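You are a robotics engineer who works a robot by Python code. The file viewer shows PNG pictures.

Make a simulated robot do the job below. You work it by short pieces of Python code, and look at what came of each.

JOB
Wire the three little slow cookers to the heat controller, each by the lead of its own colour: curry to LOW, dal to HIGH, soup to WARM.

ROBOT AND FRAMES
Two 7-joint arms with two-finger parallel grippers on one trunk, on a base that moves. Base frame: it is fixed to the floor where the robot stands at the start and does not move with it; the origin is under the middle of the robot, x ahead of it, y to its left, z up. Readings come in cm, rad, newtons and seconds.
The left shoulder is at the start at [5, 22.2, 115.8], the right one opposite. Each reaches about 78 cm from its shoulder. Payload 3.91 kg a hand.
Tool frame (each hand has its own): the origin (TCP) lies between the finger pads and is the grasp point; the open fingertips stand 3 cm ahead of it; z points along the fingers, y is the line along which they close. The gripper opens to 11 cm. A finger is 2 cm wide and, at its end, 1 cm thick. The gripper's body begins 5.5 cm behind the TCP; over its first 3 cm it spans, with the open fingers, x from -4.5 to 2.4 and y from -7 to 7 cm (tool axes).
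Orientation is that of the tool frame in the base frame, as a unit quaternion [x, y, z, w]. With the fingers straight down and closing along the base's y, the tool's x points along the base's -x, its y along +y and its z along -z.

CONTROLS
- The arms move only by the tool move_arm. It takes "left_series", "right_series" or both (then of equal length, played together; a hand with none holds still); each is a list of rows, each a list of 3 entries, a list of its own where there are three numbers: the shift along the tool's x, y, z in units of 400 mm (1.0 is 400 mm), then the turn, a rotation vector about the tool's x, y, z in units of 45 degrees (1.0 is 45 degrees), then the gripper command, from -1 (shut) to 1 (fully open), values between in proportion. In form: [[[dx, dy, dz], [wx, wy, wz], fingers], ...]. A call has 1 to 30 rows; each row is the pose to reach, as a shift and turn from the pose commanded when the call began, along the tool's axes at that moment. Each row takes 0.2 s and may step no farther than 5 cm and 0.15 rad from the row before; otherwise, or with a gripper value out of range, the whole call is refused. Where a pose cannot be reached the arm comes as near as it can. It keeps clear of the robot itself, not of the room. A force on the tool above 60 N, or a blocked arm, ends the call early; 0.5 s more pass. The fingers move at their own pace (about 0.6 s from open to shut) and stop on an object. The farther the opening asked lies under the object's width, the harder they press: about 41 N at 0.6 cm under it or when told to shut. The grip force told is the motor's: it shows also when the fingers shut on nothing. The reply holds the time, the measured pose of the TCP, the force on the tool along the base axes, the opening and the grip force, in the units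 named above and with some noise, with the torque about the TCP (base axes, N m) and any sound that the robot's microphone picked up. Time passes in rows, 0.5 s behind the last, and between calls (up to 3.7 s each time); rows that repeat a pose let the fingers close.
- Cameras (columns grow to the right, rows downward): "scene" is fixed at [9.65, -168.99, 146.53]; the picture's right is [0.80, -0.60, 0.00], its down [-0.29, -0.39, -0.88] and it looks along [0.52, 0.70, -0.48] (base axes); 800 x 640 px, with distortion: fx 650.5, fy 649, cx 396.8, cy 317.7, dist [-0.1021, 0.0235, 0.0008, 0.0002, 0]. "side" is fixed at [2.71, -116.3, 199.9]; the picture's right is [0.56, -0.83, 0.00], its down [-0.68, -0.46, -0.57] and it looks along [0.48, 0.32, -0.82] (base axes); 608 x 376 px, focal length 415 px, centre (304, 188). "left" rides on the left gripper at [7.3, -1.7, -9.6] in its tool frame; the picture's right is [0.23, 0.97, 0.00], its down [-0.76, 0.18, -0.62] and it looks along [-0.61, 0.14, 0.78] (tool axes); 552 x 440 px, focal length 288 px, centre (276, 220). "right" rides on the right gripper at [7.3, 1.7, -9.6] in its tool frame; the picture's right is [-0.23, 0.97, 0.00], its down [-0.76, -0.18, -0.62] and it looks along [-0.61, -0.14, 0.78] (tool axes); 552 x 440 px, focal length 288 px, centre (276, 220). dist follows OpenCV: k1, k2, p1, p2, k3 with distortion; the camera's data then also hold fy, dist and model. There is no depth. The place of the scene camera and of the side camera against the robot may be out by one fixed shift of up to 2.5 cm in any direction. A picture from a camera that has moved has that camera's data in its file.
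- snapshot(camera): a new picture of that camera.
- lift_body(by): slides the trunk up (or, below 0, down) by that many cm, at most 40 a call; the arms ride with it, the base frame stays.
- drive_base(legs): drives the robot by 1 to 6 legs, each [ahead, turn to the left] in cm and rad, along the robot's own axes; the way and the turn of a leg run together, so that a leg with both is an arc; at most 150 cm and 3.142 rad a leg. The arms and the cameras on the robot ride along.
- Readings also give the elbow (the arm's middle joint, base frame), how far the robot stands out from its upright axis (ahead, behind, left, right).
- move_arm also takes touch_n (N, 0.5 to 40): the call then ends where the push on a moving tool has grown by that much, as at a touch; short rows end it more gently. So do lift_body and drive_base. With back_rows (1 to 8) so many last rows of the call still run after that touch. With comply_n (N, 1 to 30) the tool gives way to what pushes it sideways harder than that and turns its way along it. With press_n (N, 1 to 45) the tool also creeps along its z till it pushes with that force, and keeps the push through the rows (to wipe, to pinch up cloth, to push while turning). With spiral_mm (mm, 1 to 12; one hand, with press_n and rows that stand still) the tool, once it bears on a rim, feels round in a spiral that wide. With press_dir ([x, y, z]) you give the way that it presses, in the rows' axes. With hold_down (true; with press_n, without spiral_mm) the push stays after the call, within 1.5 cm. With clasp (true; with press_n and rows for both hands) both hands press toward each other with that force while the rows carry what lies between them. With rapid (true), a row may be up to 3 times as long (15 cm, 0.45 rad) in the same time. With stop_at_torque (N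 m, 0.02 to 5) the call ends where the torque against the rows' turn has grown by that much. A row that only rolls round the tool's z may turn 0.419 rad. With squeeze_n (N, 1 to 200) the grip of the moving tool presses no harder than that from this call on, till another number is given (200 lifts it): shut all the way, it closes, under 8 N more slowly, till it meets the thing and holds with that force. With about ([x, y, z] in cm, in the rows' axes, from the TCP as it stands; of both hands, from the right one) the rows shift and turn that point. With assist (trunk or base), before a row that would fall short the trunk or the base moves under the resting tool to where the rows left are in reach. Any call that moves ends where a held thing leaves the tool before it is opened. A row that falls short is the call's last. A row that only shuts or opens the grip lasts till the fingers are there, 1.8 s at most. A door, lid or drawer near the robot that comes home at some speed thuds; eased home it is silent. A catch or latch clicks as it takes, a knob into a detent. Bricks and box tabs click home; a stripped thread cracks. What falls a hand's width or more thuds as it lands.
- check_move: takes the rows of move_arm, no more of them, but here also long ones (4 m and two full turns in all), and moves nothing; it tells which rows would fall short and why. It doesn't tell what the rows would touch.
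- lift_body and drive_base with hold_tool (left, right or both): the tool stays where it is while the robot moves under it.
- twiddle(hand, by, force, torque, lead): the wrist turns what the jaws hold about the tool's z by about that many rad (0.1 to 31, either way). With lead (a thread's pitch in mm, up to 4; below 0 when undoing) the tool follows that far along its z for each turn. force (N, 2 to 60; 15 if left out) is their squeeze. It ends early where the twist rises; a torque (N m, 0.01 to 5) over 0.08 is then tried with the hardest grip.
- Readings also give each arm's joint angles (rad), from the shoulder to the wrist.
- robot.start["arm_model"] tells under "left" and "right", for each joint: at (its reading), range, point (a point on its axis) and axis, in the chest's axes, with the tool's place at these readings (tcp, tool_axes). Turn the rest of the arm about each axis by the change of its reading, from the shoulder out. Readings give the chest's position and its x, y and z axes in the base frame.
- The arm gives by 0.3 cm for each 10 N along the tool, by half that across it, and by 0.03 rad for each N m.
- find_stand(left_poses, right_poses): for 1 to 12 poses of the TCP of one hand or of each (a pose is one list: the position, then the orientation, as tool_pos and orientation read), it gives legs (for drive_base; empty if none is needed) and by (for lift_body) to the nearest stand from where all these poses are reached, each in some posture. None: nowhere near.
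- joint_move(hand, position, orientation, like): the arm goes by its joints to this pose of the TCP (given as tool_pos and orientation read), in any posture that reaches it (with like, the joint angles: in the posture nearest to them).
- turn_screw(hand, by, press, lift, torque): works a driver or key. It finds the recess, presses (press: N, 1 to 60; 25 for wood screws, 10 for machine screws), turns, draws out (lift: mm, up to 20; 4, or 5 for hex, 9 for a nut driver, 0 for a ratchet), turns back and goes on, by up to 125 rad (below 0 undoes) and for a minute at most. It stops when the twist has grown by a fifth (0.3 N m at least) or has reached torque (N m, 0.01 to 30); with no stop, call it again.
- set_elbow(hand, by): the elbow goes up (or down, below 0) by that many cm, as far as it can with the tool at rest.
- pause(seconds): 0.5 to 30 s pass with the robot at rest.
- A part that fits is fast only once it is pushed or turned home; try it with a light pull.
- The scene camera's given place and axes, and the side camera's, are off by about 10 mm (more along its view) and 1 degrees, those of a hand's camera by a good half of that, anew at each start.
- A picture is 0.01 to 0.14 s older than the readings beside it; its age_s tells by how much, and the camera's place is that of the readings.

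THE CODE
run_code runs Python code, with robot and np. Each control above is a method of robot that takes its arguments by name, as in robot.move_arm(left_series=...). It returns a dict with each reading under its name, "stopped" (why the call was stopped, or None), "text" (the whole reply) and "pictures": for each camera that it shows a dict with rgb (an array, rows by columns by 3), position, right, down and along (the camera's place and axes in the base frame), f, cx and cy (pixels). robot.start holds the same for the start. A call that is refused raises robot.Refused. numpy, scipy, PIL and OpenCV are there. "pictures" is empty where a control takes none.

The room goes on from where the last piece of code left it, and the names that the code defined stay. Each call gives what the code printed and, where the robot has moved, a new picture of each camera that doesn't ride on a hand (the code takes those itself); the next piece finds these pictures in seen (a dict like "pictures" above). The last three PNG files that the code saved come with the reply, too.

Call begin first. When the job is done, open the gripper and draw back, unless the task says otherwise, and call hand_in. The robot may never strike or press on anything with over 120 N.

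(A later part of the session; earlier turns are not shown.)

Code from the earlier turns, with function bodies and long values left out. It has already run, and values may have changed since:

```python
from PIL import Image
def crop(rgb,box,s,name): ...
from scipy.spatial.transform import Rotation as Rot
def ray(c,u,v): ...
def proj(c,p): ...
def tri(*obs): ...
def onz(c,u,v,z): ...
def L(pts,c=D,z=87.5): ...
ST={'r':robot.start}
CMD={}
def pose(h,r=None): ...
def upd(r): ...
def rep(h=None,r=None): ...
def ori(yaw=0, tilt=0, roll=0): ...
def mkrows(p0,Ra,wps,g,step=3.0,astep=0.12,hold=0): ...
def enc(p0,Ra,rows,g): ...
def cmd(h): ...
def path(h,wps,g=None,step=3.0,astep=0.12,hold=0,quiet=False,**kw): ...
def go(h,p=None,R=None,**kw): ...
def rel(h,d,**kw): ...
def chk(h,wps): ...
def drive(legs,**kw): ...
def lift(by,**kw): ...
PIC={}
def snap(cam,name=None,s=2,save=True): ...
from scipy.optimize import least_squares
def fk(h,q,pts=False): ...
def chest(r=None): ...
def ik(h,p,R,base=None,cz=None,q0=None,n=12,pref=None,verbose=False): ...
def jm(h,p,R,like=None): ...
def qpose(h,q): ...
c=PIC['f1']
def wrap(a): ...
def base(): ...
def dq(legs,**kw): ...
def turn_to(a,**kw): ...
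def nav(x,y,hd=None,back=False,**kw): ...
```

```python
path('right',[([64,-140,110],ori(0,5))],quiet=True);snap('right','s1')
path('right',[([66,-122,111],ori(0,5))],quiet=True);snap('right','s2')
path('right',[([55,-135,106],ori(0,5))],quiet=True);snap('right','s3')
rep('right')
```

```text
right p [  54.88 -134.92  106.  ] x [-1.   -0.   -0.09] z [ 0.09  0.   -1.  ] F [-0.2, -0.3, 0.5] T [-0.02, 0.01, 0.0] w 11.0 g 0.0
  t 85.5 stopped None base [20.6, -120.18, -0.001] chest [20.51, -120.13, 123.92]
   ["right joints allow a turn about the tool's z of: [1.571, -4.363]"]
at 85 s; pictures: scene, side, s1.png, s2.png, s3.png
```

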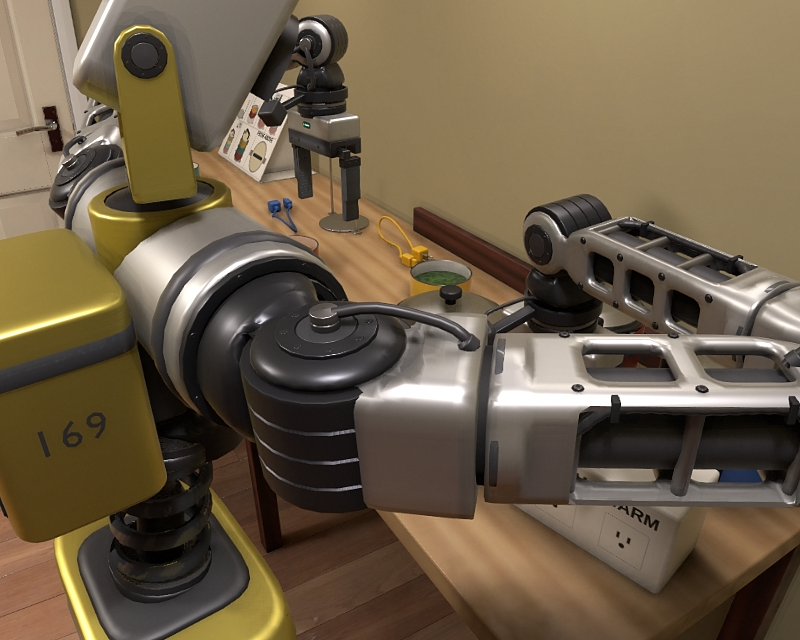

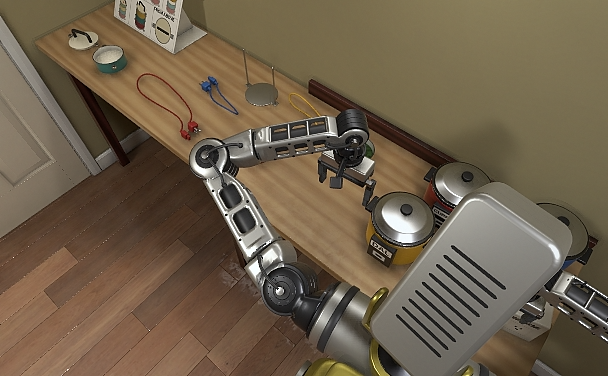

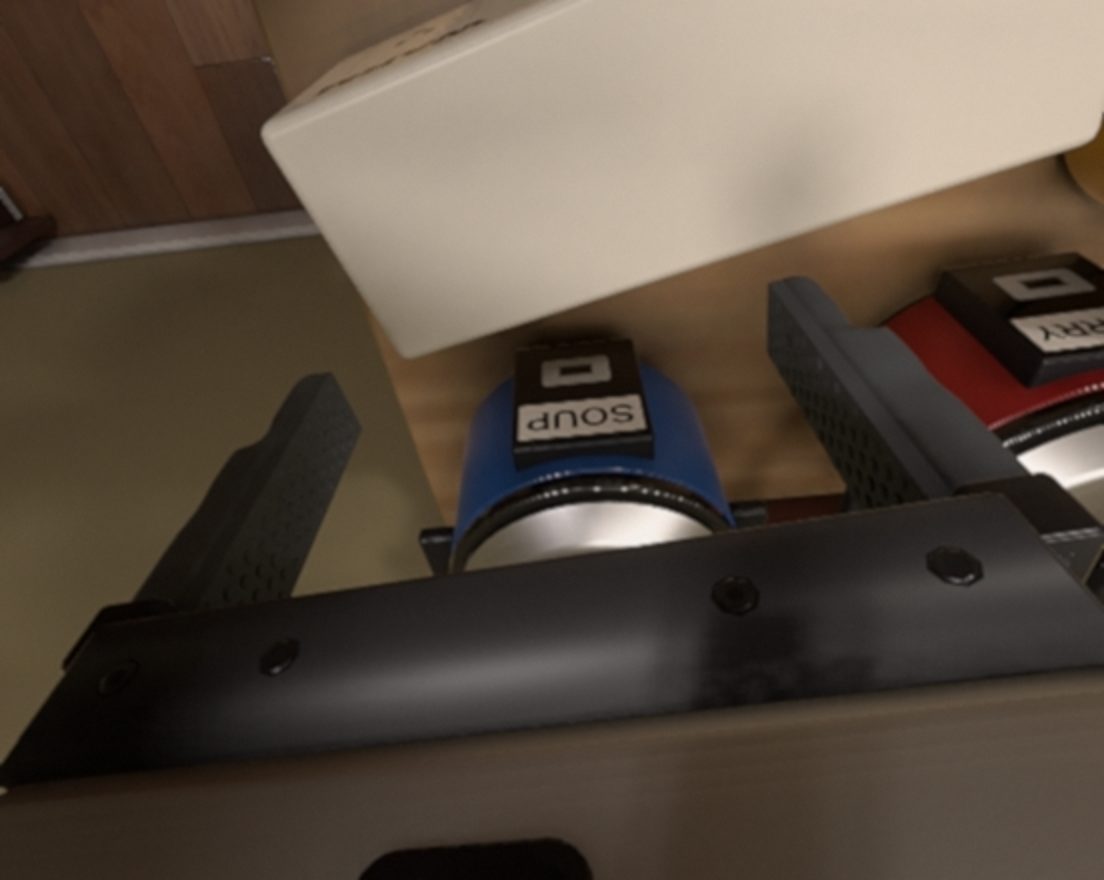

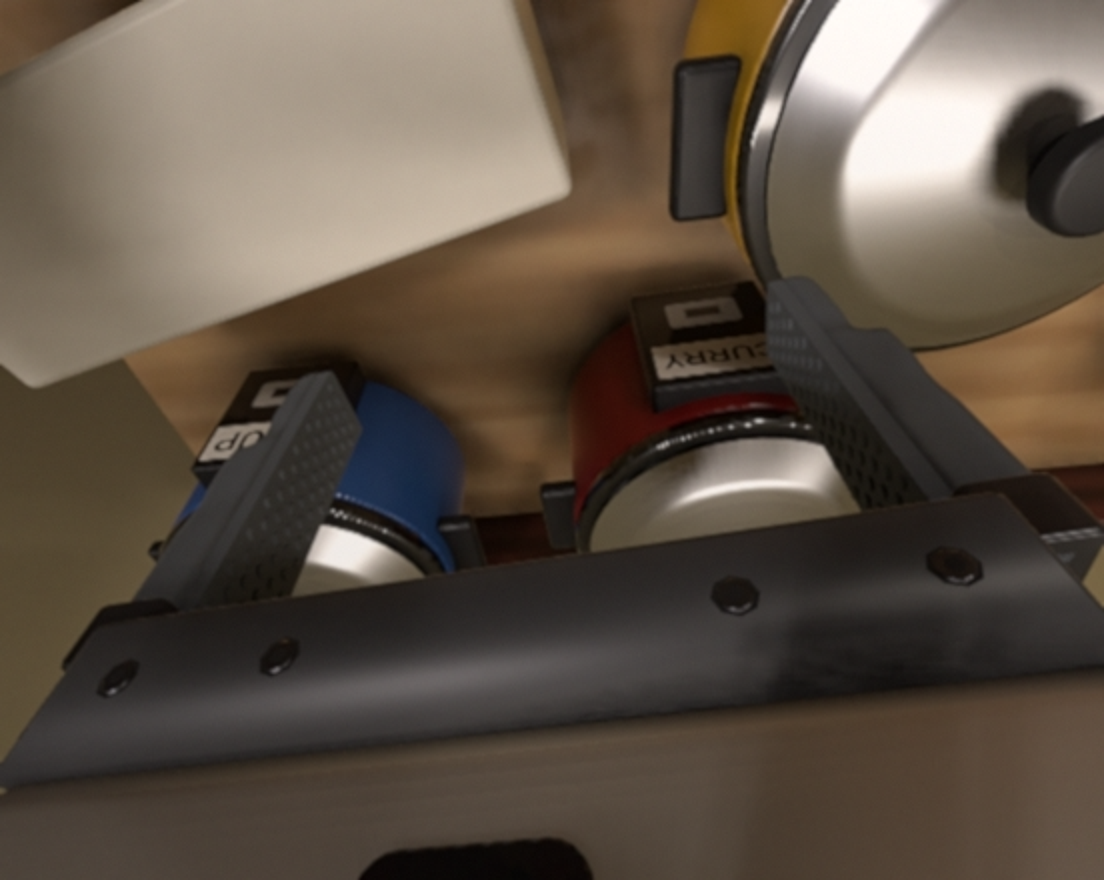

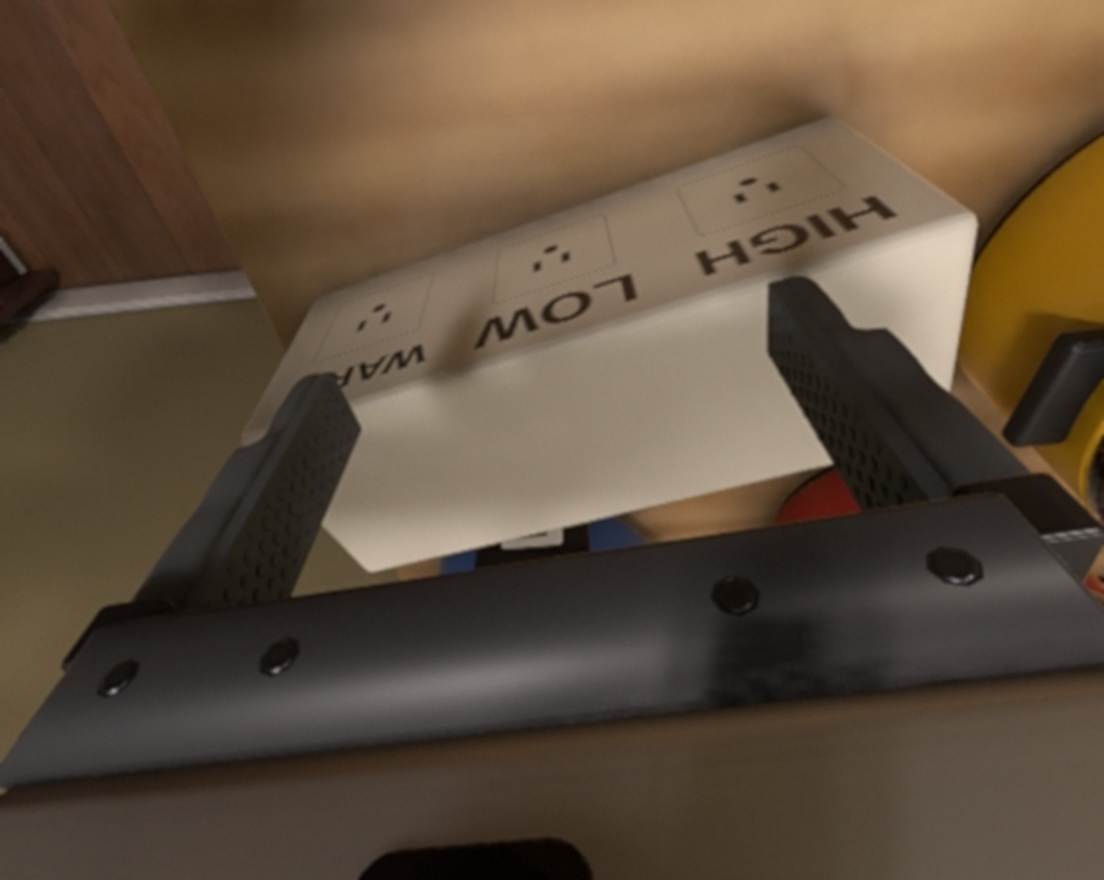

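```python
def T2(*o): return tri(*[(PIC[n],u/2,v/2) for n,u,v in o])
print('ctl TRB',T2(('s1',405,358),('s2',35,388),('s3',370,572)))
print('ctl TLB',T2(('s1',1095,140),('s2',570,190)))
print('ctl TRF',T2(('s1',262,132),('s3',243,440)))
print('soup label L top',T2(('s1',517,443),('s2',198,460)))
print('soup panel bl',T2(('s1',516,348),('s2',250,371)))
print('curry in',T2(('s1',1043,284),('s2',703,312)))
print('curry panel tl',T2(('s1',1037,362),('s2',653,388)))
print('curry panel bl',T2(('s1',942,272),('s2',631,298)))
print('TLF',onz(PIC['s3'],975/2,216/2,97.8),'BLF',onz(PIC['s3'],832/2,116/2,87),'BRF',onz(PIC['s3'],315/2,297/2,87))
print('dal handle',onz(PIC['s2'],672/2,220/2,97),onz(PIC['s2'],676/2,62/2,97))
c=PIC['s1'];print(c['position'],c['tool'][0]); 
for n in ('s1','s2','r2','r3'):
    c=PIC[n];p,R=c['tool'];print(R.inv().apply(c['position']-p),R.inv().apply(c['along']).round(4),R.inv().apply(c['right']).round(4))
```

```text
ctl TRB (array([  68.96, -147.6 ,   98.03]), array([0.11, 0.08, 0.11]))
ctl TLB (array([  66.15, -121.08,   97.76]), array([0.05, 0.05]))
ctl TRF (array([  59.33, -148.52,   98.08]), array([0.02, 0.02]))
soup label L top (array([  76.05, -144.49,   96.82]), array([0.02, 0.02]))
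soup panel bl (array([  76.04, -144.73,   88.15]), array([0.11, 0.11]))
curry in (array([  77.09, -115.17,   90.84]), array([0.04, 0.04]))
curry panel tl (array([  77.07, -118.97,   96.83]), array([0.03, 0.03]))
curry panel bl (array([  76.9 , -119.  ,   87.99]), array([0.02, 0.02]))
TLF [  56.6 -122.2   97.8] BLF [  56.5  -122.48   87.  ] BRF [  59.22 -148.74   87.  ]
dal handle [  68.5 -117.3   97. ] [  63.04 -116.7    97.  ]
[  55.98 -138.46  118.9 ] [  64.16 -139.84  110.12]
[ 7.39  1.43 -9.44] [-0.61 -0.14  0.78] [-0.23  0.97  0.  ]
[ 7.24  1.51 -9.69] [-0.61 -0.14  0.78] [-0.23  0.97 -0.  ]
[ 7.14  1.46 -9.6 ] [-0.61 -0.14  0.78] [-0.23  0.97 -0.  ]
[ 7.49  1.55 -9.71] [-0.61 -0.14  0.78] [-0.23  0.97 -0.  ]
at 85 s; pictures: none, as the robot has not moved
```

```python
path('right',[([60,-130,112],ori(0,5)),([68,-121,111],ori(35,0))],quiet=True);snap('right','s4')
path('right',[([72,-127,106],ori(70,15))],quiet=True);snap('right','s5')
path('right',[([71,-130,104],ori(80,30))],quiet=True);snap('right','s6')
rep('right')
```

```text
right p [  71.1  -129.9   103.84] x [-0.15 -0.85 -0.5 ] z [ 0.09  0.49 -0.87] F [0.0, -0.2, 0.3] T [0.02, 0.02, 0.02] w 11.0 g 0.1
  t 91.0 stopped None base [20.6, -120.17, -0.001] chest [20.38, -120.1, 124.03]
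   ["right joints allow a turn about the tool's z of: [3.665, -2.269]"]
at 91 s; pictures: scene, side, s4.png, s5.png, s6.png
```

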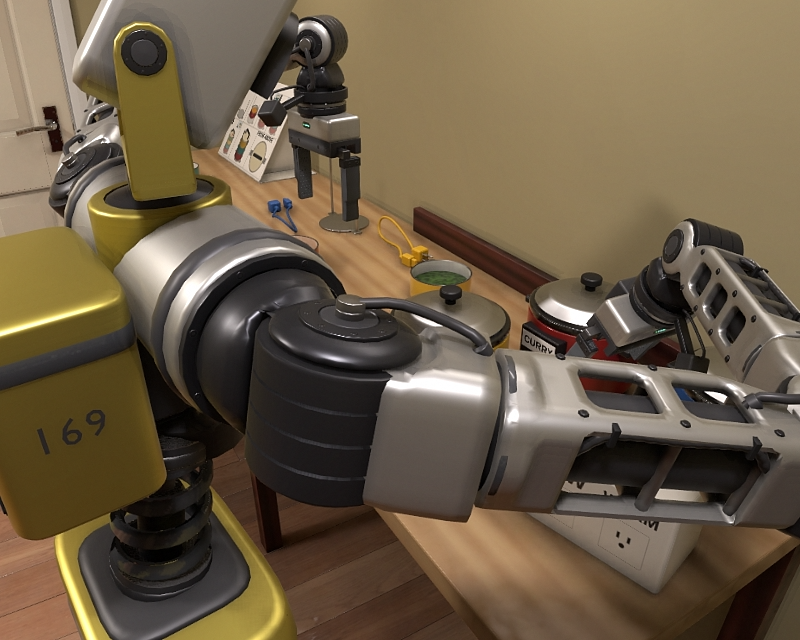

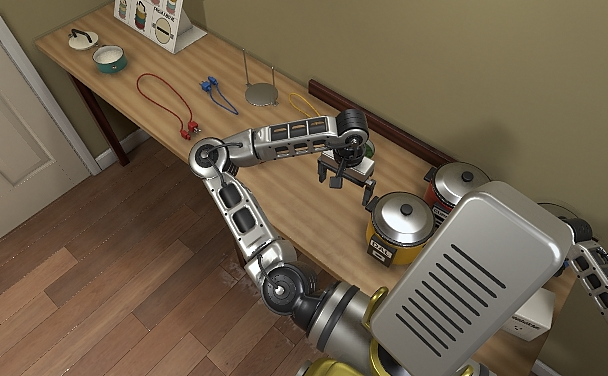

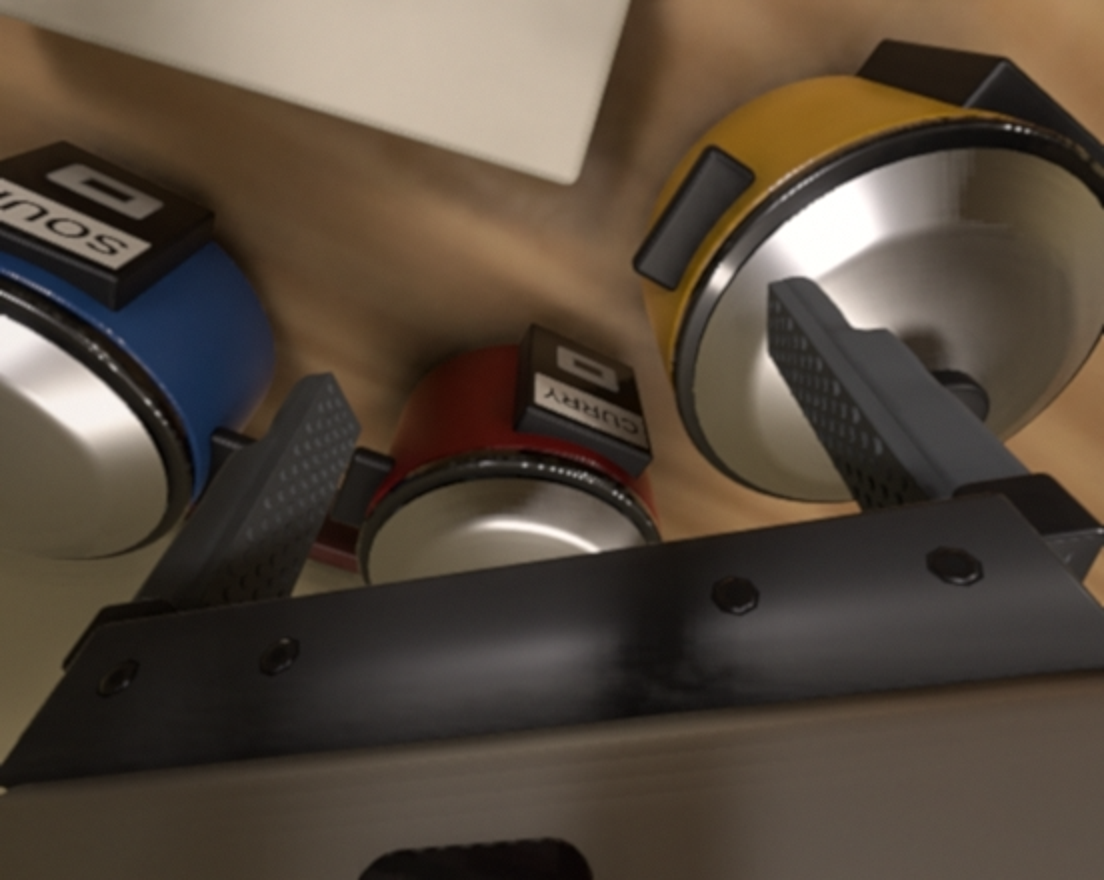

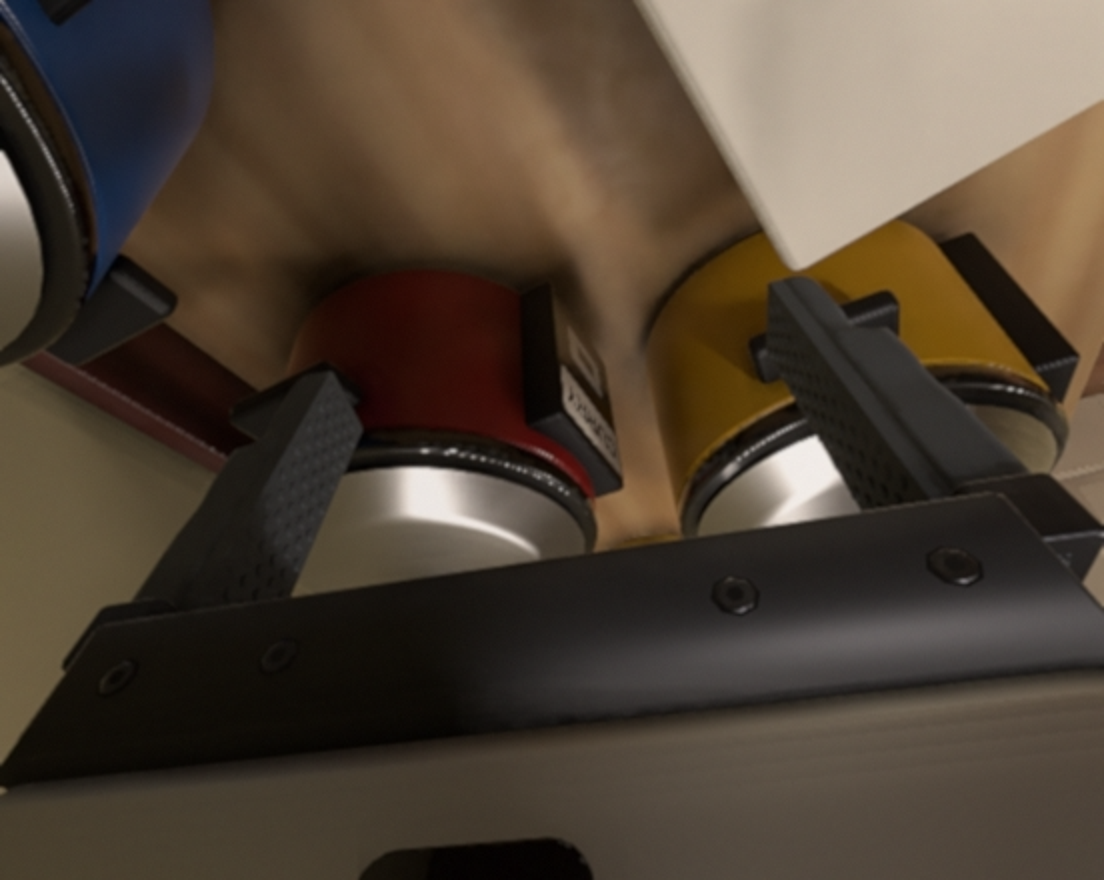

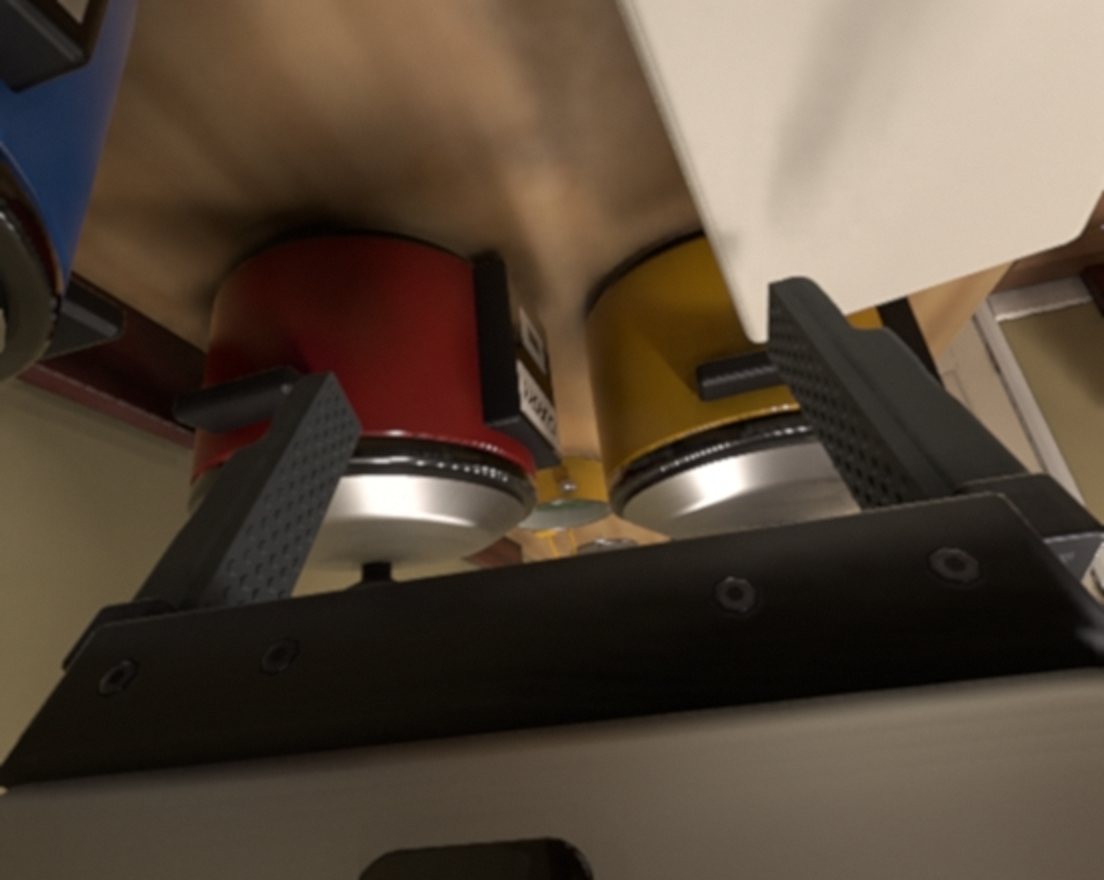

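```python
def fitcirc(obs,x0):
    def res(x):
        return [np.linalg.norm(onz(PIC[n],u/2,v/2,x[2])[:2]-x[:2])-x[3] for n,pts in obs.items() for u,v in pts]
    o=least_squares(res,x0);return o.x,np.abs(o.fun).max()
print('dal lid',fitcirc({'s2':[(838,0),(800,65),(775,130),(766,200),(775,265),(920,343),(1000,333)],'s4':[(1000,148),(900,165),(800,210),(735,270),(700,335),(693,400),(710,455),(760,488)],'s5':[(697,533),(730,485),(790,440)],'s6':[(622,512),(650,485),(720,455),(800,440)]},[67,-106,100,8]))
print('curry lid',fitcirc({'s2':[(591,545),(625,490),(690,450),(770,437),(820,445)],'s4':[(368,575),(385,525),(450,485),(540,477),(610,500),(645,535)],'s5':[(340,470),(420,465),(510,480),(565,512),(585,545)],'s6':[(345,478),(420,475),(490,490),(525,515)]},[87,-115,100,8]))
print('dal yellow top',fitcirc({'s2':[(790,0),(755,80),(738,170),(745,240)],'s4':[(950,115),(850,145),(770,195),(705,270),(676,350)],'s6':[(612,480),(660,447),(730,420),(795,405)]},[67,-106,99,8.5]))
print('ctl TLB',T2(('s1',1095,140),('s2',570,190),('s4',573,184),('s5',796,269),('s6',757,343)))
print('curry panel tl',T2(('s1',1037,362),('s2',653,388),('s4',531,404),('s5',561,408),('s6',520,413)))
print('curry panel tr',T2(('s4',652,458),('s5',622,488),('s6',562,464)))
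print('curry panel bl',T2(('s1',942,272),('s2',631,298),('s4',533,324),('s5',549,280),('s6',497,253)))
print('curry in',T2(('s1',1043,284),('s2',703,312),('s4',587,368),('s6',531,337)))
print('soup in',T2(('s1',576,371),('s4',104,192)))
print('dal handle',T2(('s2',672,218),('s4',635,267),('s6',700,393)))
```

```text
dal lid (array([  66.96, -106.69,  100.34,    7.91]), np.float64(0.34310147543931))
curry lid (array([  85.92, -116.14,  100.55,    7.86]), np.float64(0.4681215574145874))
dal yellow top (array([  66.79, -106.53,   98.97,    8.57]), np.float64(0.18142439721309778))
ctl TLB (array([  66.02, -121.05,   98.3 ]), array([0.36, 0.11, 0.17, 0.13, 0.28]))
curry panel tl (array([  76.32, -119.02,   97.6 ]), array([0.54, 0.13, 0.35, 0.11, 0.19]))
curry panel tr (array([  76.93, -111.77,   97.83]), array([0.12, 0.11, 0.11]))
curry panel bl (array([  76.56, -118.92,   88.56]), array([0.37, 0.11, 0.21, 0.27, 0.13]))
curry in (array([  76.67, -115.32,   91.45]), array([0.29, 0.07, 0.15, 0.18]))
soup in (array([  76.51, -141.08,   90.98]), array([0.01, 0.01]))
dal handle (array([  68.15, -117.35,   98.12]), array([0.23, 0.23, 0.45]))
at 91 s; pictures: none, as the robot has not moved
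```

```python
TZ=87.0
OBJ={'ctl':dict(c=np.array([62.7,-134.9]),yaw=6.0),'dal':dict(c=np.array([66.9,-106.6]),yaw=-6.0),'curry':dict(c=np.array([86.6,-116.0]),yaw=-4.0),'soup':dict(c=np.array([86.4,-142.0]),yaw=-5.0)}
def sdbox(q,lo,hi):
    d=np.maximum(np.array(lo)-q,q-np.array(hi));return np.linalg.norm(np.maximum(d,0),axis=1)+np.minimum(d.max(1),0)
def sdcyl(q,r,z0,z1):
    d=np.stack([np.linalg.norm(q[:,:2],axis=1)-r,np.maximum(z0-q[:,2],q[:,2]-z1)],1);return np.linalg.norm(np.maximum(d,0),axis=1)+np.minimum(d.max(1),0)
def sdf(P):
    out={}
    edge=56.5+0.083*P[:,1]
    d=np.stack([edge-1-P[:,0],P[:,2]-TZ],1);out['table']=np.linalg.norm(np.maximum(d,0),axis=1)+np.minimum(d.max(1),0)
    for n,o in OBJ.items():
        q=Rot.from_euler('z',-o['yaw'],degrees=True).apply(P-np.r_[o['c'],TZ])
        if n=='ctl': out[n]=sdbox(q,[-4.9,-13.5,0],[4.9,13.5,11.1])
        else:
            out[n]=np.min([sdcyl(q,8.6,0,13.3),sdcyl(q,7.2,0,14.2),sdcyl(q,5.8,0,15),sdcyl(q,1.6,0,17.6),sdbox(q,[-10,-3.6,1],[-7,3.6,10.6]),sdbox(q,[-2.7,-10.8,9.8],[2.7,10.8,11.2])],0)
    for n,c in (('rbowl',[71,-50.3]),('ybowl',[88.8,-80.5])): out[n]=sdcyl(P-np.r_[c,TZ],7.5,0,5.5)
    for n,c in (('rod1',[95.8,-27]),('rod2',[94.5,-41.3])): out[n]=sdcyl(P-np.r_[c,TZ],1.0,0,18.5)
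    return out
def boxpts(lo,hi,s=0.7):
    g=[np.linspace(a,b,max(2,int(np.ceil((b-a)/s))+1)) for a,b in zip(lo,hi)]
    G=np.stack(np.meshgrid(*g,indexing='ij'),-1).reshape(-1,3)
    return G[((G==np.array(lo))|(G==np.array(hi))).any(1)]
def gpts(h,w):
    s=1 if h=='right' else -1
    d={'fing':np.vstack([boxpts([-1,w/2,0.8],[1,w/2+1,3]),boxpts([-1,-w/2-1,0.8],[1,-w/2,3]),boxpts([-1,w/2,-5.5],[1,w/2+1.5,0.8]),boxpts([-1,-w/2-1.5,-5.5],[1,-w/2,0.8])]),
       'body':boxpts([-4.5,-7,-8.5],[2.4,7,-5.5],1.0),'wrist':boxpts([-4.5,-5.5,-22],[4.0,5.5,-8.5],1.5),'cam':boxpts([6.0,s*1.7-2.2,-13],[10.6,s*1.7+2.2,-8.0],1.0)}
    return d
def clear(h,p,R,w=11,n=3):
    res=[]
    for k,G in gpts(h,w).items():
        for o,v in sdf(R.apply(G)+np.array(p,float)).items(): res.append((round(float(v.min()),2),k,o))
    return sorted(res)[:n]
def clearpath(h,wps,w=11):
    p0,Ra=cmd(h);return min(clear(h,p,R,w,1)[0] for p,R in mkrows(p0,Ra,wps,0,2.0,0.12))
path('right',[([68,-132,112],ori(50,10)),([60,-138,114],ori(0,10))],quiet=True)
dq([[-16,0]])
tg=np.array([57.9,-135.4,91])
CAL={'right':[],'left':[]}
def calviews(h,views):
    for i,(yaw,tilt,roll,off) in enumerate(views):
        R=ori(yaw,tilt,roll);p=tg-R.apply(off)
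        cl=clearpath(h,[(p,R)])
        if cl[0]<1.5: print('skip',i,cl);continue
        r=go(h,p,R,quiet=True,hold=2)
        nm=f'c{h[0]}{len(CAL[h])}';snap(h,nm,save=False);CAL[h].append(nm)
calviews('right',[(0,20,0,[-5,0,16]),(0,35,0,[-3,0,11]),(30,35,0,[-3,0,12]),(55,30,0,[-4,0,14]),(20,45,25,[-3,0,13]),(0,40,0,[2,0,12]),(-10,45,-25,[-3,0,13]),(-30,35,0,[-3,0,12]),(-50,25,0,[-4,0,15]),(0,15,0,[-5,0,9]),(6,30,0,[-3,0,8])])
def sheet(names,fn,cols=4,s=1,dr=None):
    ims=[np.array(PIC[n]['rgb'],np.uint8).copy() for n in names]
    if dr: 
        for n,im in zip(names,ims): dr(n,im)
    while len(ims)%cols: ims.append(np.zeros_like(ims[0]))
    im=np.vstack([np.hstack([m[:320] for m in ims[i:i+cols]]) for i in range(0,len(ims),cols)]);Image.fromarray(im).resize((int(im.shape[1]*s),int(im.shape[0]*s))).save(fn)
sheet(CAL['right'],'a.png',3);rep()
```

```text
skip 3 (0.93, 'fing', 'ctl')
skip 8 (0.77, 'fing', 'ctl')
left p [ 39.26 -92.29 118.07] x [-1.    0.01 -0.  ] z [ 0. -0. -1.] F [0.2, 0.6, -0.2] T [0.01, 0.03, -0.02] w 11.01 g 0.1
right p [  51.48 -136.1    96.41] x [-0.86 -0.1  -0.5 ] z [ 0.49  0.06 -0.87] F [0.0, -0.3, 0.8] T [0.01, -0.05, 0.02] w 11.0 g 0.0
  t 109.3 stopped None base [4.47, -120.22, -0.004] chest [4.47, -120.11, 123.94]
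   ["right joints allow a turn about the tool's z of: [2.967, -4.712]"]
at 109 s; pictures: scene, side, a.png
```

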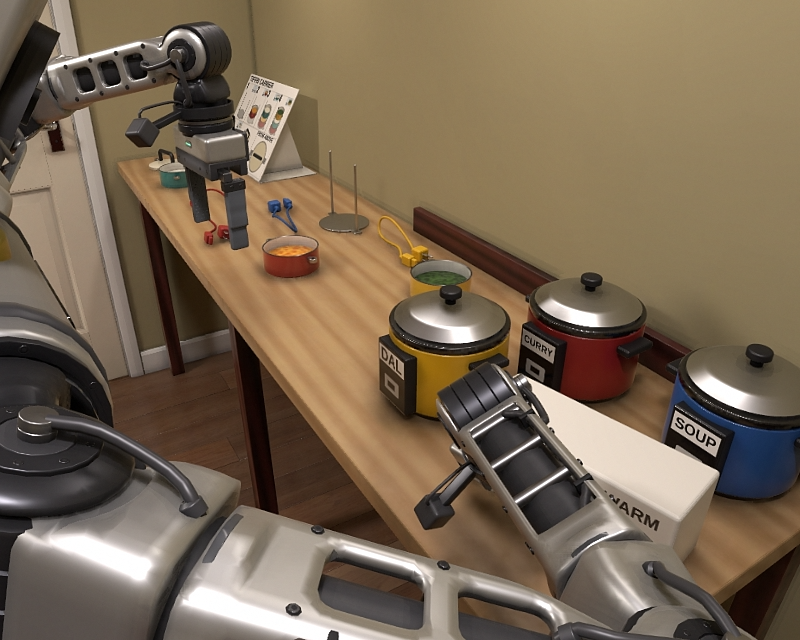

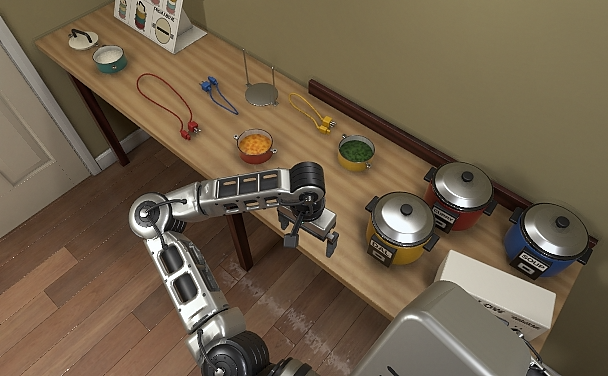

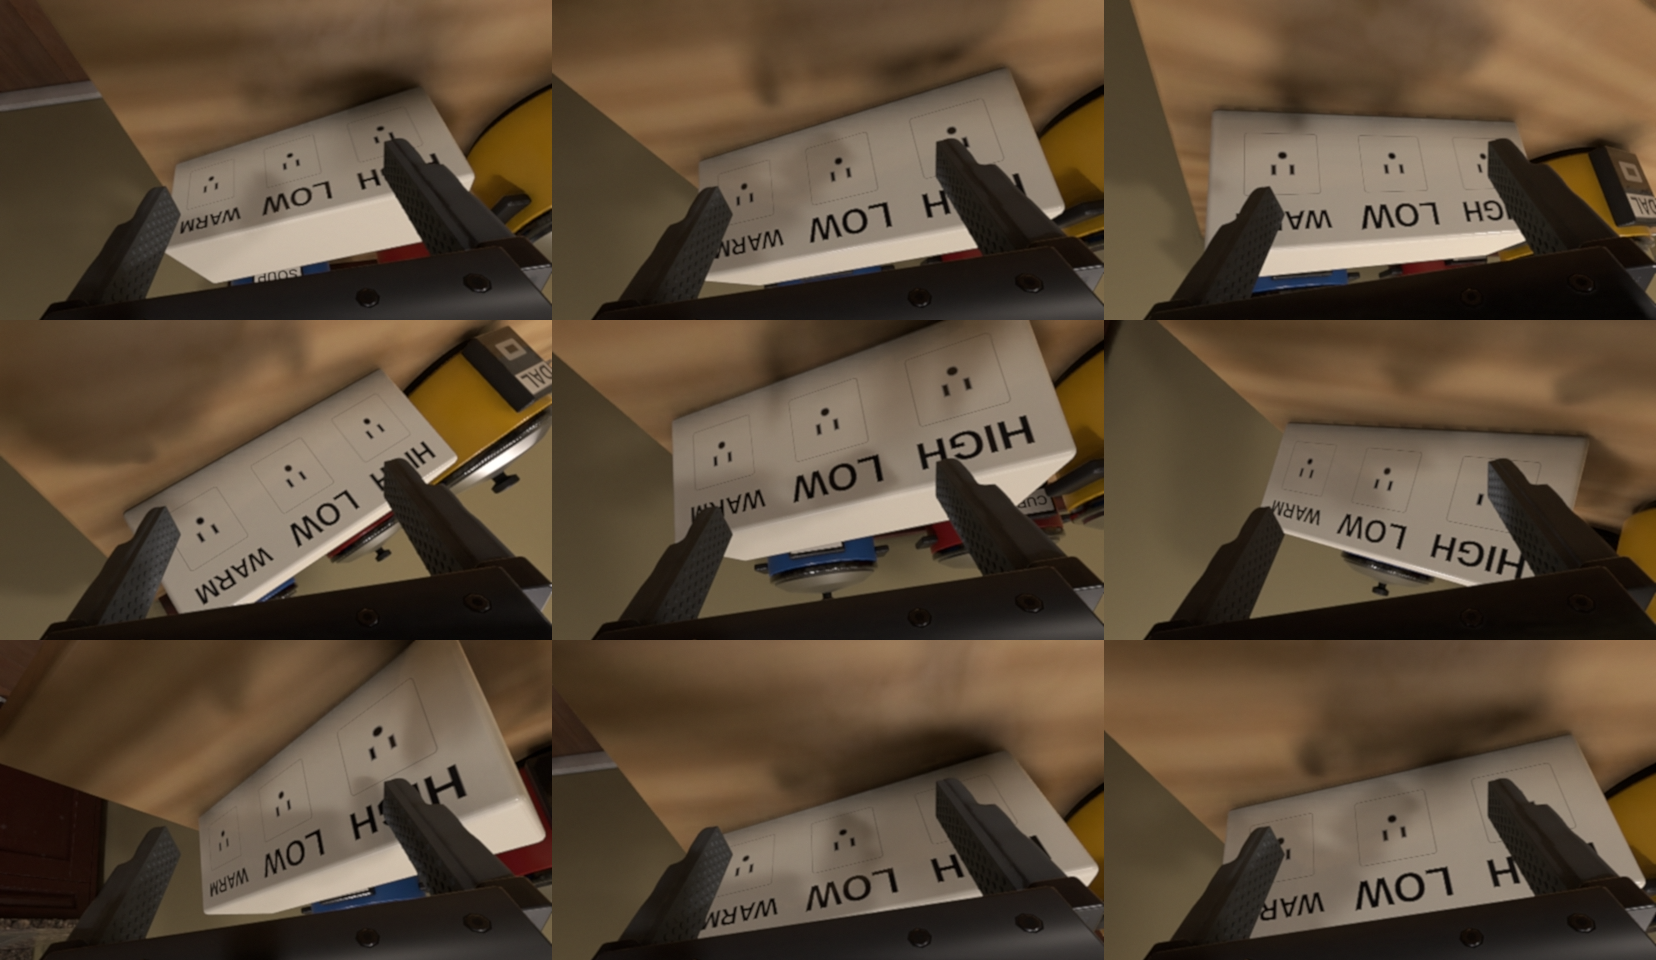

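```python
path('right',[([46,-138,104],ori(0,20)),([38,-158,114],ori(0,0))],quiet=True)
go('left',[44,-118,108],ori(0,20),quiet=True)
tg=np.array([57.2,-129,91])
calviews('left',[(0,25,0,[-4,0,15]),(0,40,0,[-2,0,12]),(-30,35,0,[-3,0,14]),(-10,45,-25,[-3,0,14]),(0,40,0,[2,0,12]),(20,45,25,[-3,0,14]),(25,35,0,[-3,0,14]),(0,15,0,[-5,0,10])])
tg=np.array([56.9,-105.5,91])
go('left',[44,-118,104],ori(0,25),quiet=True)
calviews('left',[(0,35,0,[-3,0,14]),(-25,35,0,[-3,0,12]),(20,35,0,[-3,0,12]),(-5,30,0,[-3,0,8])])
sheet(CAL['left'],'a.png',3);rep()
```

```text
!! off target [1.7  2.46 1.35] 0.20392337212088663
left p [  50.35 -104.56   96.32] x [-0.86  0.08 -0.5 ] z [ 0.5  -0.04 -0.86] F [0.1, 1.1, -0.1] T [-0.04, 0.03, -0.01] w 11.01 g 0.1
right p [  38.23 -158.18  113.99] x [-1.   -0.01 -0.  ] z [ 0.  0. -1.] F [-0.4, 0.2, -1.0] T [0.02, 0.01, 0.01] w 11.0 g 0.2
  t 134.7 stopped None base [4.47, -120.22, -0.004] chest [4.4, -120.09, 123.92]
   ["left joints allow a turn about the tool's z of: [1.745, -5.585]"]
at 135 s; pictures: scene, side, a.png
```

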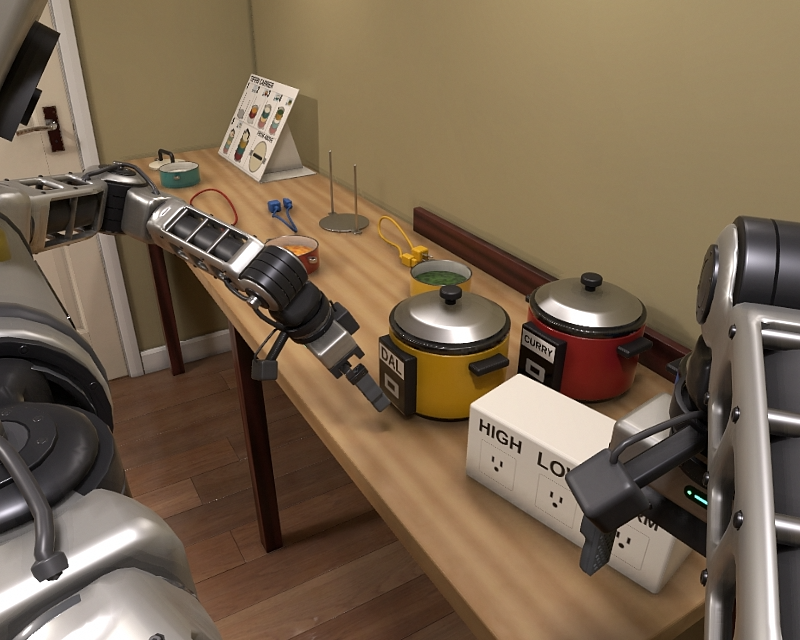

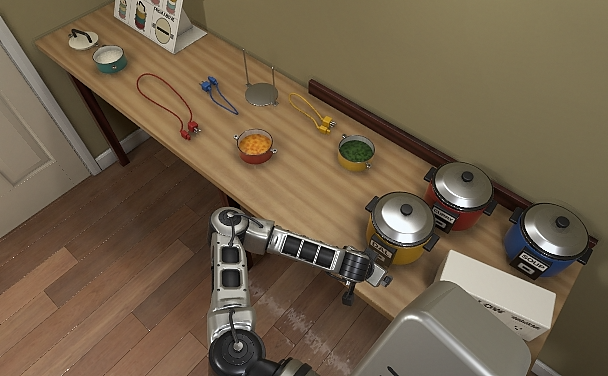

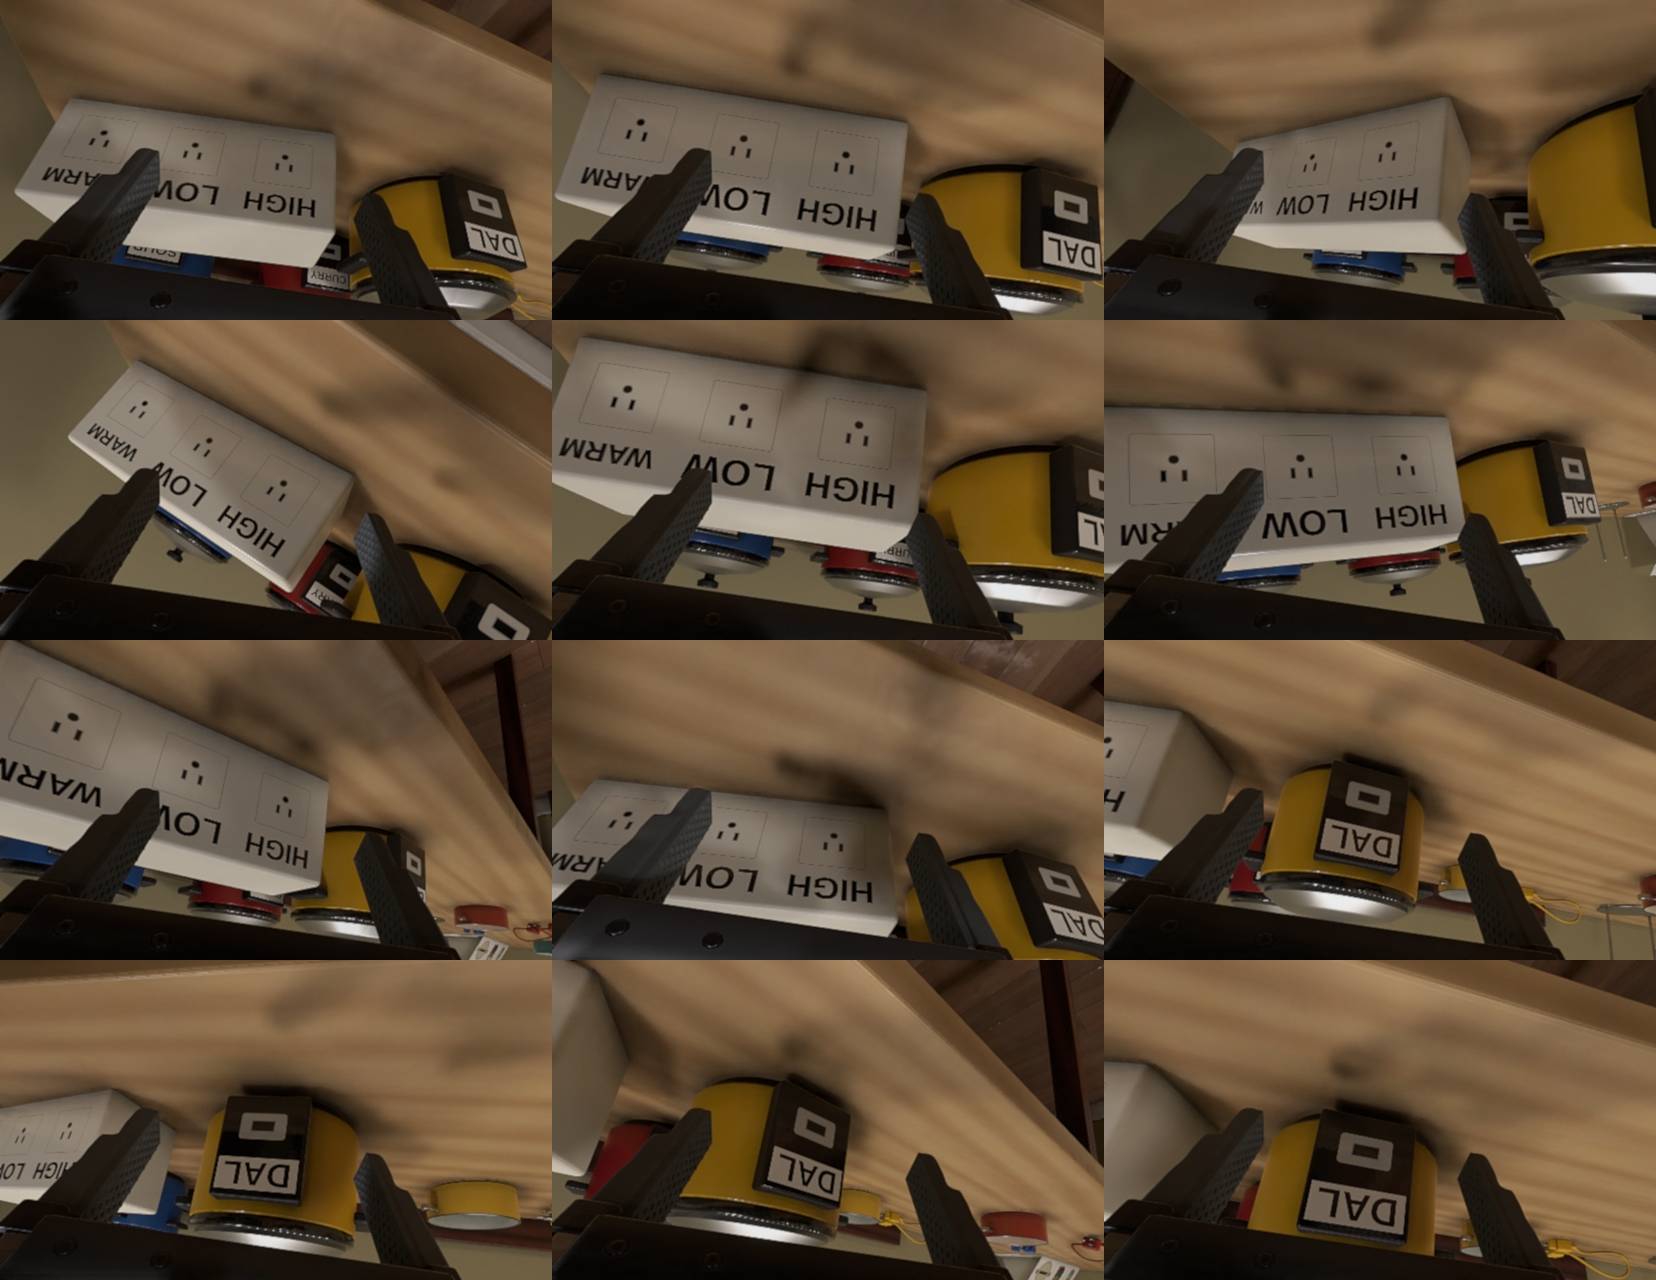

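```python
from scipy import ndimage as ndi
def blobs(rgb):
    g=np.asarray(rgb,float).mean(2);bg=ndi.grey_closing(g,size=(17,17));bg=ndi.uniform_filter(bg,5)
    dk=1-g/np.maximum(bg,1);m=(dk>0.33)&(bg>60);lab,n=ndi.label(m);out=[]
    for i,sl in enumerate(ndi.find_objects(lab)):
        mm=lab==i+1;a=mm.sum()
        if 3<=a<=220 and max(sl[0].stop-sl[0].start,sl[1].stop-sl[1].start)<22:
            w=np.clip(dk-0.12,0,1)*ndi.binary_dilation(mm);cy,cx=ndi.center_of_mass(w);out.append((cx+0.5,cy+0.5))
    return np.array(out)
def holes(x):
    # x: cx,cy,cz,yaw,spacing,half,drop
    l=np.array([-np.sin(x[3]),np.cos(x[3]),0]);u=np.array([0,0,1.])
    return np.array([[x[:3]+l*(k*x[4]+a)+u*b for a,b in ((x[5],0),(-x[5],0),(0,-x[6]))] for k in (1,0,-1)])
def toolcam(h):
    ns=[n for n in PIC if 'tool' in PIC[n] and n.startswith('c'+h[0])]
    pos=np.mean([PIC[n]['tool'][1].inv().apply(PIC[n]['position']-PIC[n]['tool'][0]) for n in ns],0)
    M=np.mean([PIC[n]['tool'][1].inv().as_matrix()@np.array([PIC[n]['right'],PIC[n]['down'],PIC[n]['along']]).T for n in ns],0)
    return pos,Rot.from_matrix(M)
NOM={h:toolcam(h) for h in('left','right')};print({h:NOM[h][0] for h in NOM})
x0=np.array([57.9,-135.4,91.6,0.105,8.7,0.635,1.19])
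OBS=[]
for n in CAL['right']+CAL['left']:
    c=PIC[n];B=blobs(c['rgb']);H=holes(x0)
    for k in range(3):
        pr=proj(c,H[k]);best=None
        for b in B:
            sh=b-pr[2]
            if np.linalg.norm(sh)>22: continue
            d=np.linalg.norm(B[None]-(pr+sh)[:,None],axis=2);j=d.argmin(1);e=d.min(1).max()
            if len(set(j))==3 and (best is None or e<best[0]): best=(e,j)
        if best and best[0]<3.5: OBS.append((n,k,B[best[1]]))
print(len(OBS),[(n,k) for n,k,_ in OBS])
def mkcam(p,R,cp,cR,f=287.5):
    M=(R*cR).as_matrix();return dict(position=p+R.apply(cp),right=M[:,0],down=M[:,1],along=M[:,2],f=f,cx=276.,cy=220.)
names=sorted({n for n,_,_ in OBS})
def unpack(x):
    he={h:(NOM[h][0]+x[7+6*i:10+6*i],NOM[h][1]*Rot.from_rotvec(x[10+6*i:13+6*i])) for i,h in enumerate(('left','right'))}
    return he
def resid(x):
    he=unpack(x);H=holes(x[:7]);r=[];cams={}
    for i,n in enumerate(names):
        d=x[19+6*i:25+6*i];p,R=PIC[n]['tool'];h='left' if n[1]=='l' else 'right'
        cams[n]=mkcam(p+d[:3],Rot.from_rotvec(d[3:])*R,*he[h]);r+=list(d[:3]/0.08)+list(d[3:]/0.003)
    for n,k,b in OBS: r+=list(((proj(cams[n],H[k])-b)/0.4).ravel())
    r+=list(x[7:10]/0.5)+list(x[10:13]/0.01)+list(x[13:16]/0.5)+list(x[16:19]/0.01)
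    return np.array(r)
o=least_squares(resid,np.r_[x0,np.zeros(12+6*len(names))],loss='soft_l1')
np.set_printoptions(precision=3)
print(o.x[:7],'\nleft',o.x[7:13],'\nright',o.x[13:19]);print('rms',np.sqrt((o.fun[6*len(names):-12]**2).mean())*0.4)
print(o.x[19:].reshape(-1,6).std(0))
cov=np.linalg.inv(o.jac.T@o.jac);print(np.sqrt(np.diag(cov))[:19])
HE=unpack(o.x);CTL=o.x[:7].copy();print(holes(CTL))
np.set_printoptions(precision=2)
```

```text
{'left': array([ 7.22, -1.7 , -9.66]), 'right': array([ 7.28,  1.5 , -9.63])}
43 [('cr0', 1), ('cr0', 2), ('cr1', 1), ('cr1', 2), ('cr2', 1), ('cr2', 2), ('cr3', 0), ('cr3', 1), ('cr3', 2), ('cr4', 0), ('cr4', 1), ('cr4', 2), ('cr5', 1), ('cr5', 2), ('cr6', 0), ('cr6', 1), ('cr6', 2), ('cr7', 1), ('cr7', 2), ('cr8', 1), ('cl0', 0), ('cl0', 1), ('cl0', 2), ('cl1', 0), ('cl1', 1), ('cl1', 2), ('cl2', 0), ('cl2', 1), ('cl2', 2), ('cl3', 0), ('cl3', 1), ('cl3', 2), ('cl4', 0), ('cl4', 1), ('cl5', 0), ('cl5', 1), ('cl6', 0), ('cl6', 1), ('cl7', 0), ('cl7', 1), ('cl7', 2), ('cl9', 0), ('cl9', 1)]
[  57.481 -135.108   92.361    0.119    8.481    0.634    1.188] 
left [ 1.338  0.571 -0.766 -0.002 -0.014  0.003] 
right [ 0.204  0.236 -0.367  0.006  0.008 -0.007]
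rms 0.4342000536254494
[0.039 0.083 0.049 0.001 0.001 0.007]
[0.09  0.093 0.132 0.004 0.055 0.006 0.011 0.173 0.155 0.176 0.004 0.004 0.002 0.156 0.154 0.172 0.004 0.005 0.002]
[[[  56.395 -126.059   92.361]
  [  56.546 -127.317   92.361]
  [  56.471 -126.688   91.173]]

 [[  57.405 -134.479   92.361]
  [  57.556 -135.738   92.361]
  [  57.481 -135.108   91.173]]

 [[  58.415 -142.899   92.361]
  [  58.566 -144.158   92.361]
  [  58.49  -143.528   91.173]]]
at 135 s; pictures: none, as the robot has not moved
```

```python
np.set_printoptions(precision=3)
for i,n in enumerate(names): print(n,o.x[19+6*i:25+6*i])
k0=6*len(names)
for j,(n,k,b) in enumerate(OBS):
    e=o.fun[k0+6*j:k0+6*j+6]*0.4
    if np.abs(e).max()>0.8: print(n,k,e,b.round(0).tolist())
```

```text
cl0 [ 0.039 -0.009  0.053  0.    -0.001 -0.   ]
cl1 [-0.018 -0.047 -0.009 -0.001  0.    -0.001]
cl2 [ 0.041  0.256  0.065  0.003 -0.001 -0.032]
cl3 [ 0.051 -0.131 -0.047  0.     0.     0.002]
cl4 [-0.025  0.061 -0.019 -0.     0.     0.001]
cl5 [-0.027  0.046 -0.059  0.001  0.001  0.   ]
cl6 [ 0.029 -0.021  0.078 -0.001 -0.001  0.   ]
cl7 [-0.06  -0.008 -0.032 -0.001  0.001 -0.   ]
cl9 [-0.004 -0.031  0.048 -0.001 -0.     0.   ]
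cr0 [-0.029 -0.055 -0.037 -0.     0.001 -0.001]
cr1 [-0.003  0.062 -0.016 -0.     0.     0.001]
cr2 [-0.034  0.034  0.007 -0.     0.     0.001]
cr3 [-0.007 -0.061 -0.071 -0.001  0.001 -0.001]
cr4 [ 0.107  0.042  0.027  0.    -0.001  0.001]
cr5 [ 0.001  0.121 -0.047  0.     0.001  0.001]
cr6 [-0.033 -0.02   0.081 -0.001 -0.    -0.001]
cr7 [-0.011 -0.01  -0.041  0.     0.    -0.   ]
cr8 [ 0.02  -0.062  0.052 -0.    -0.    -0.   ]
cl2 1 [1.996 1.307 2.362 1.479 2.06  1.48 ] [[211.0, 167.0], [201.0, 168.0], [208.0, 157.0]]
cl2 2 [-2.197 -2.629 -0.254 -2.433 -3.212 -0.235] [[158.0, 180.0], [149.0, 181.0], [158.0, 169.0]]
at 135 s; pictures: none, as the robot has not moved
```

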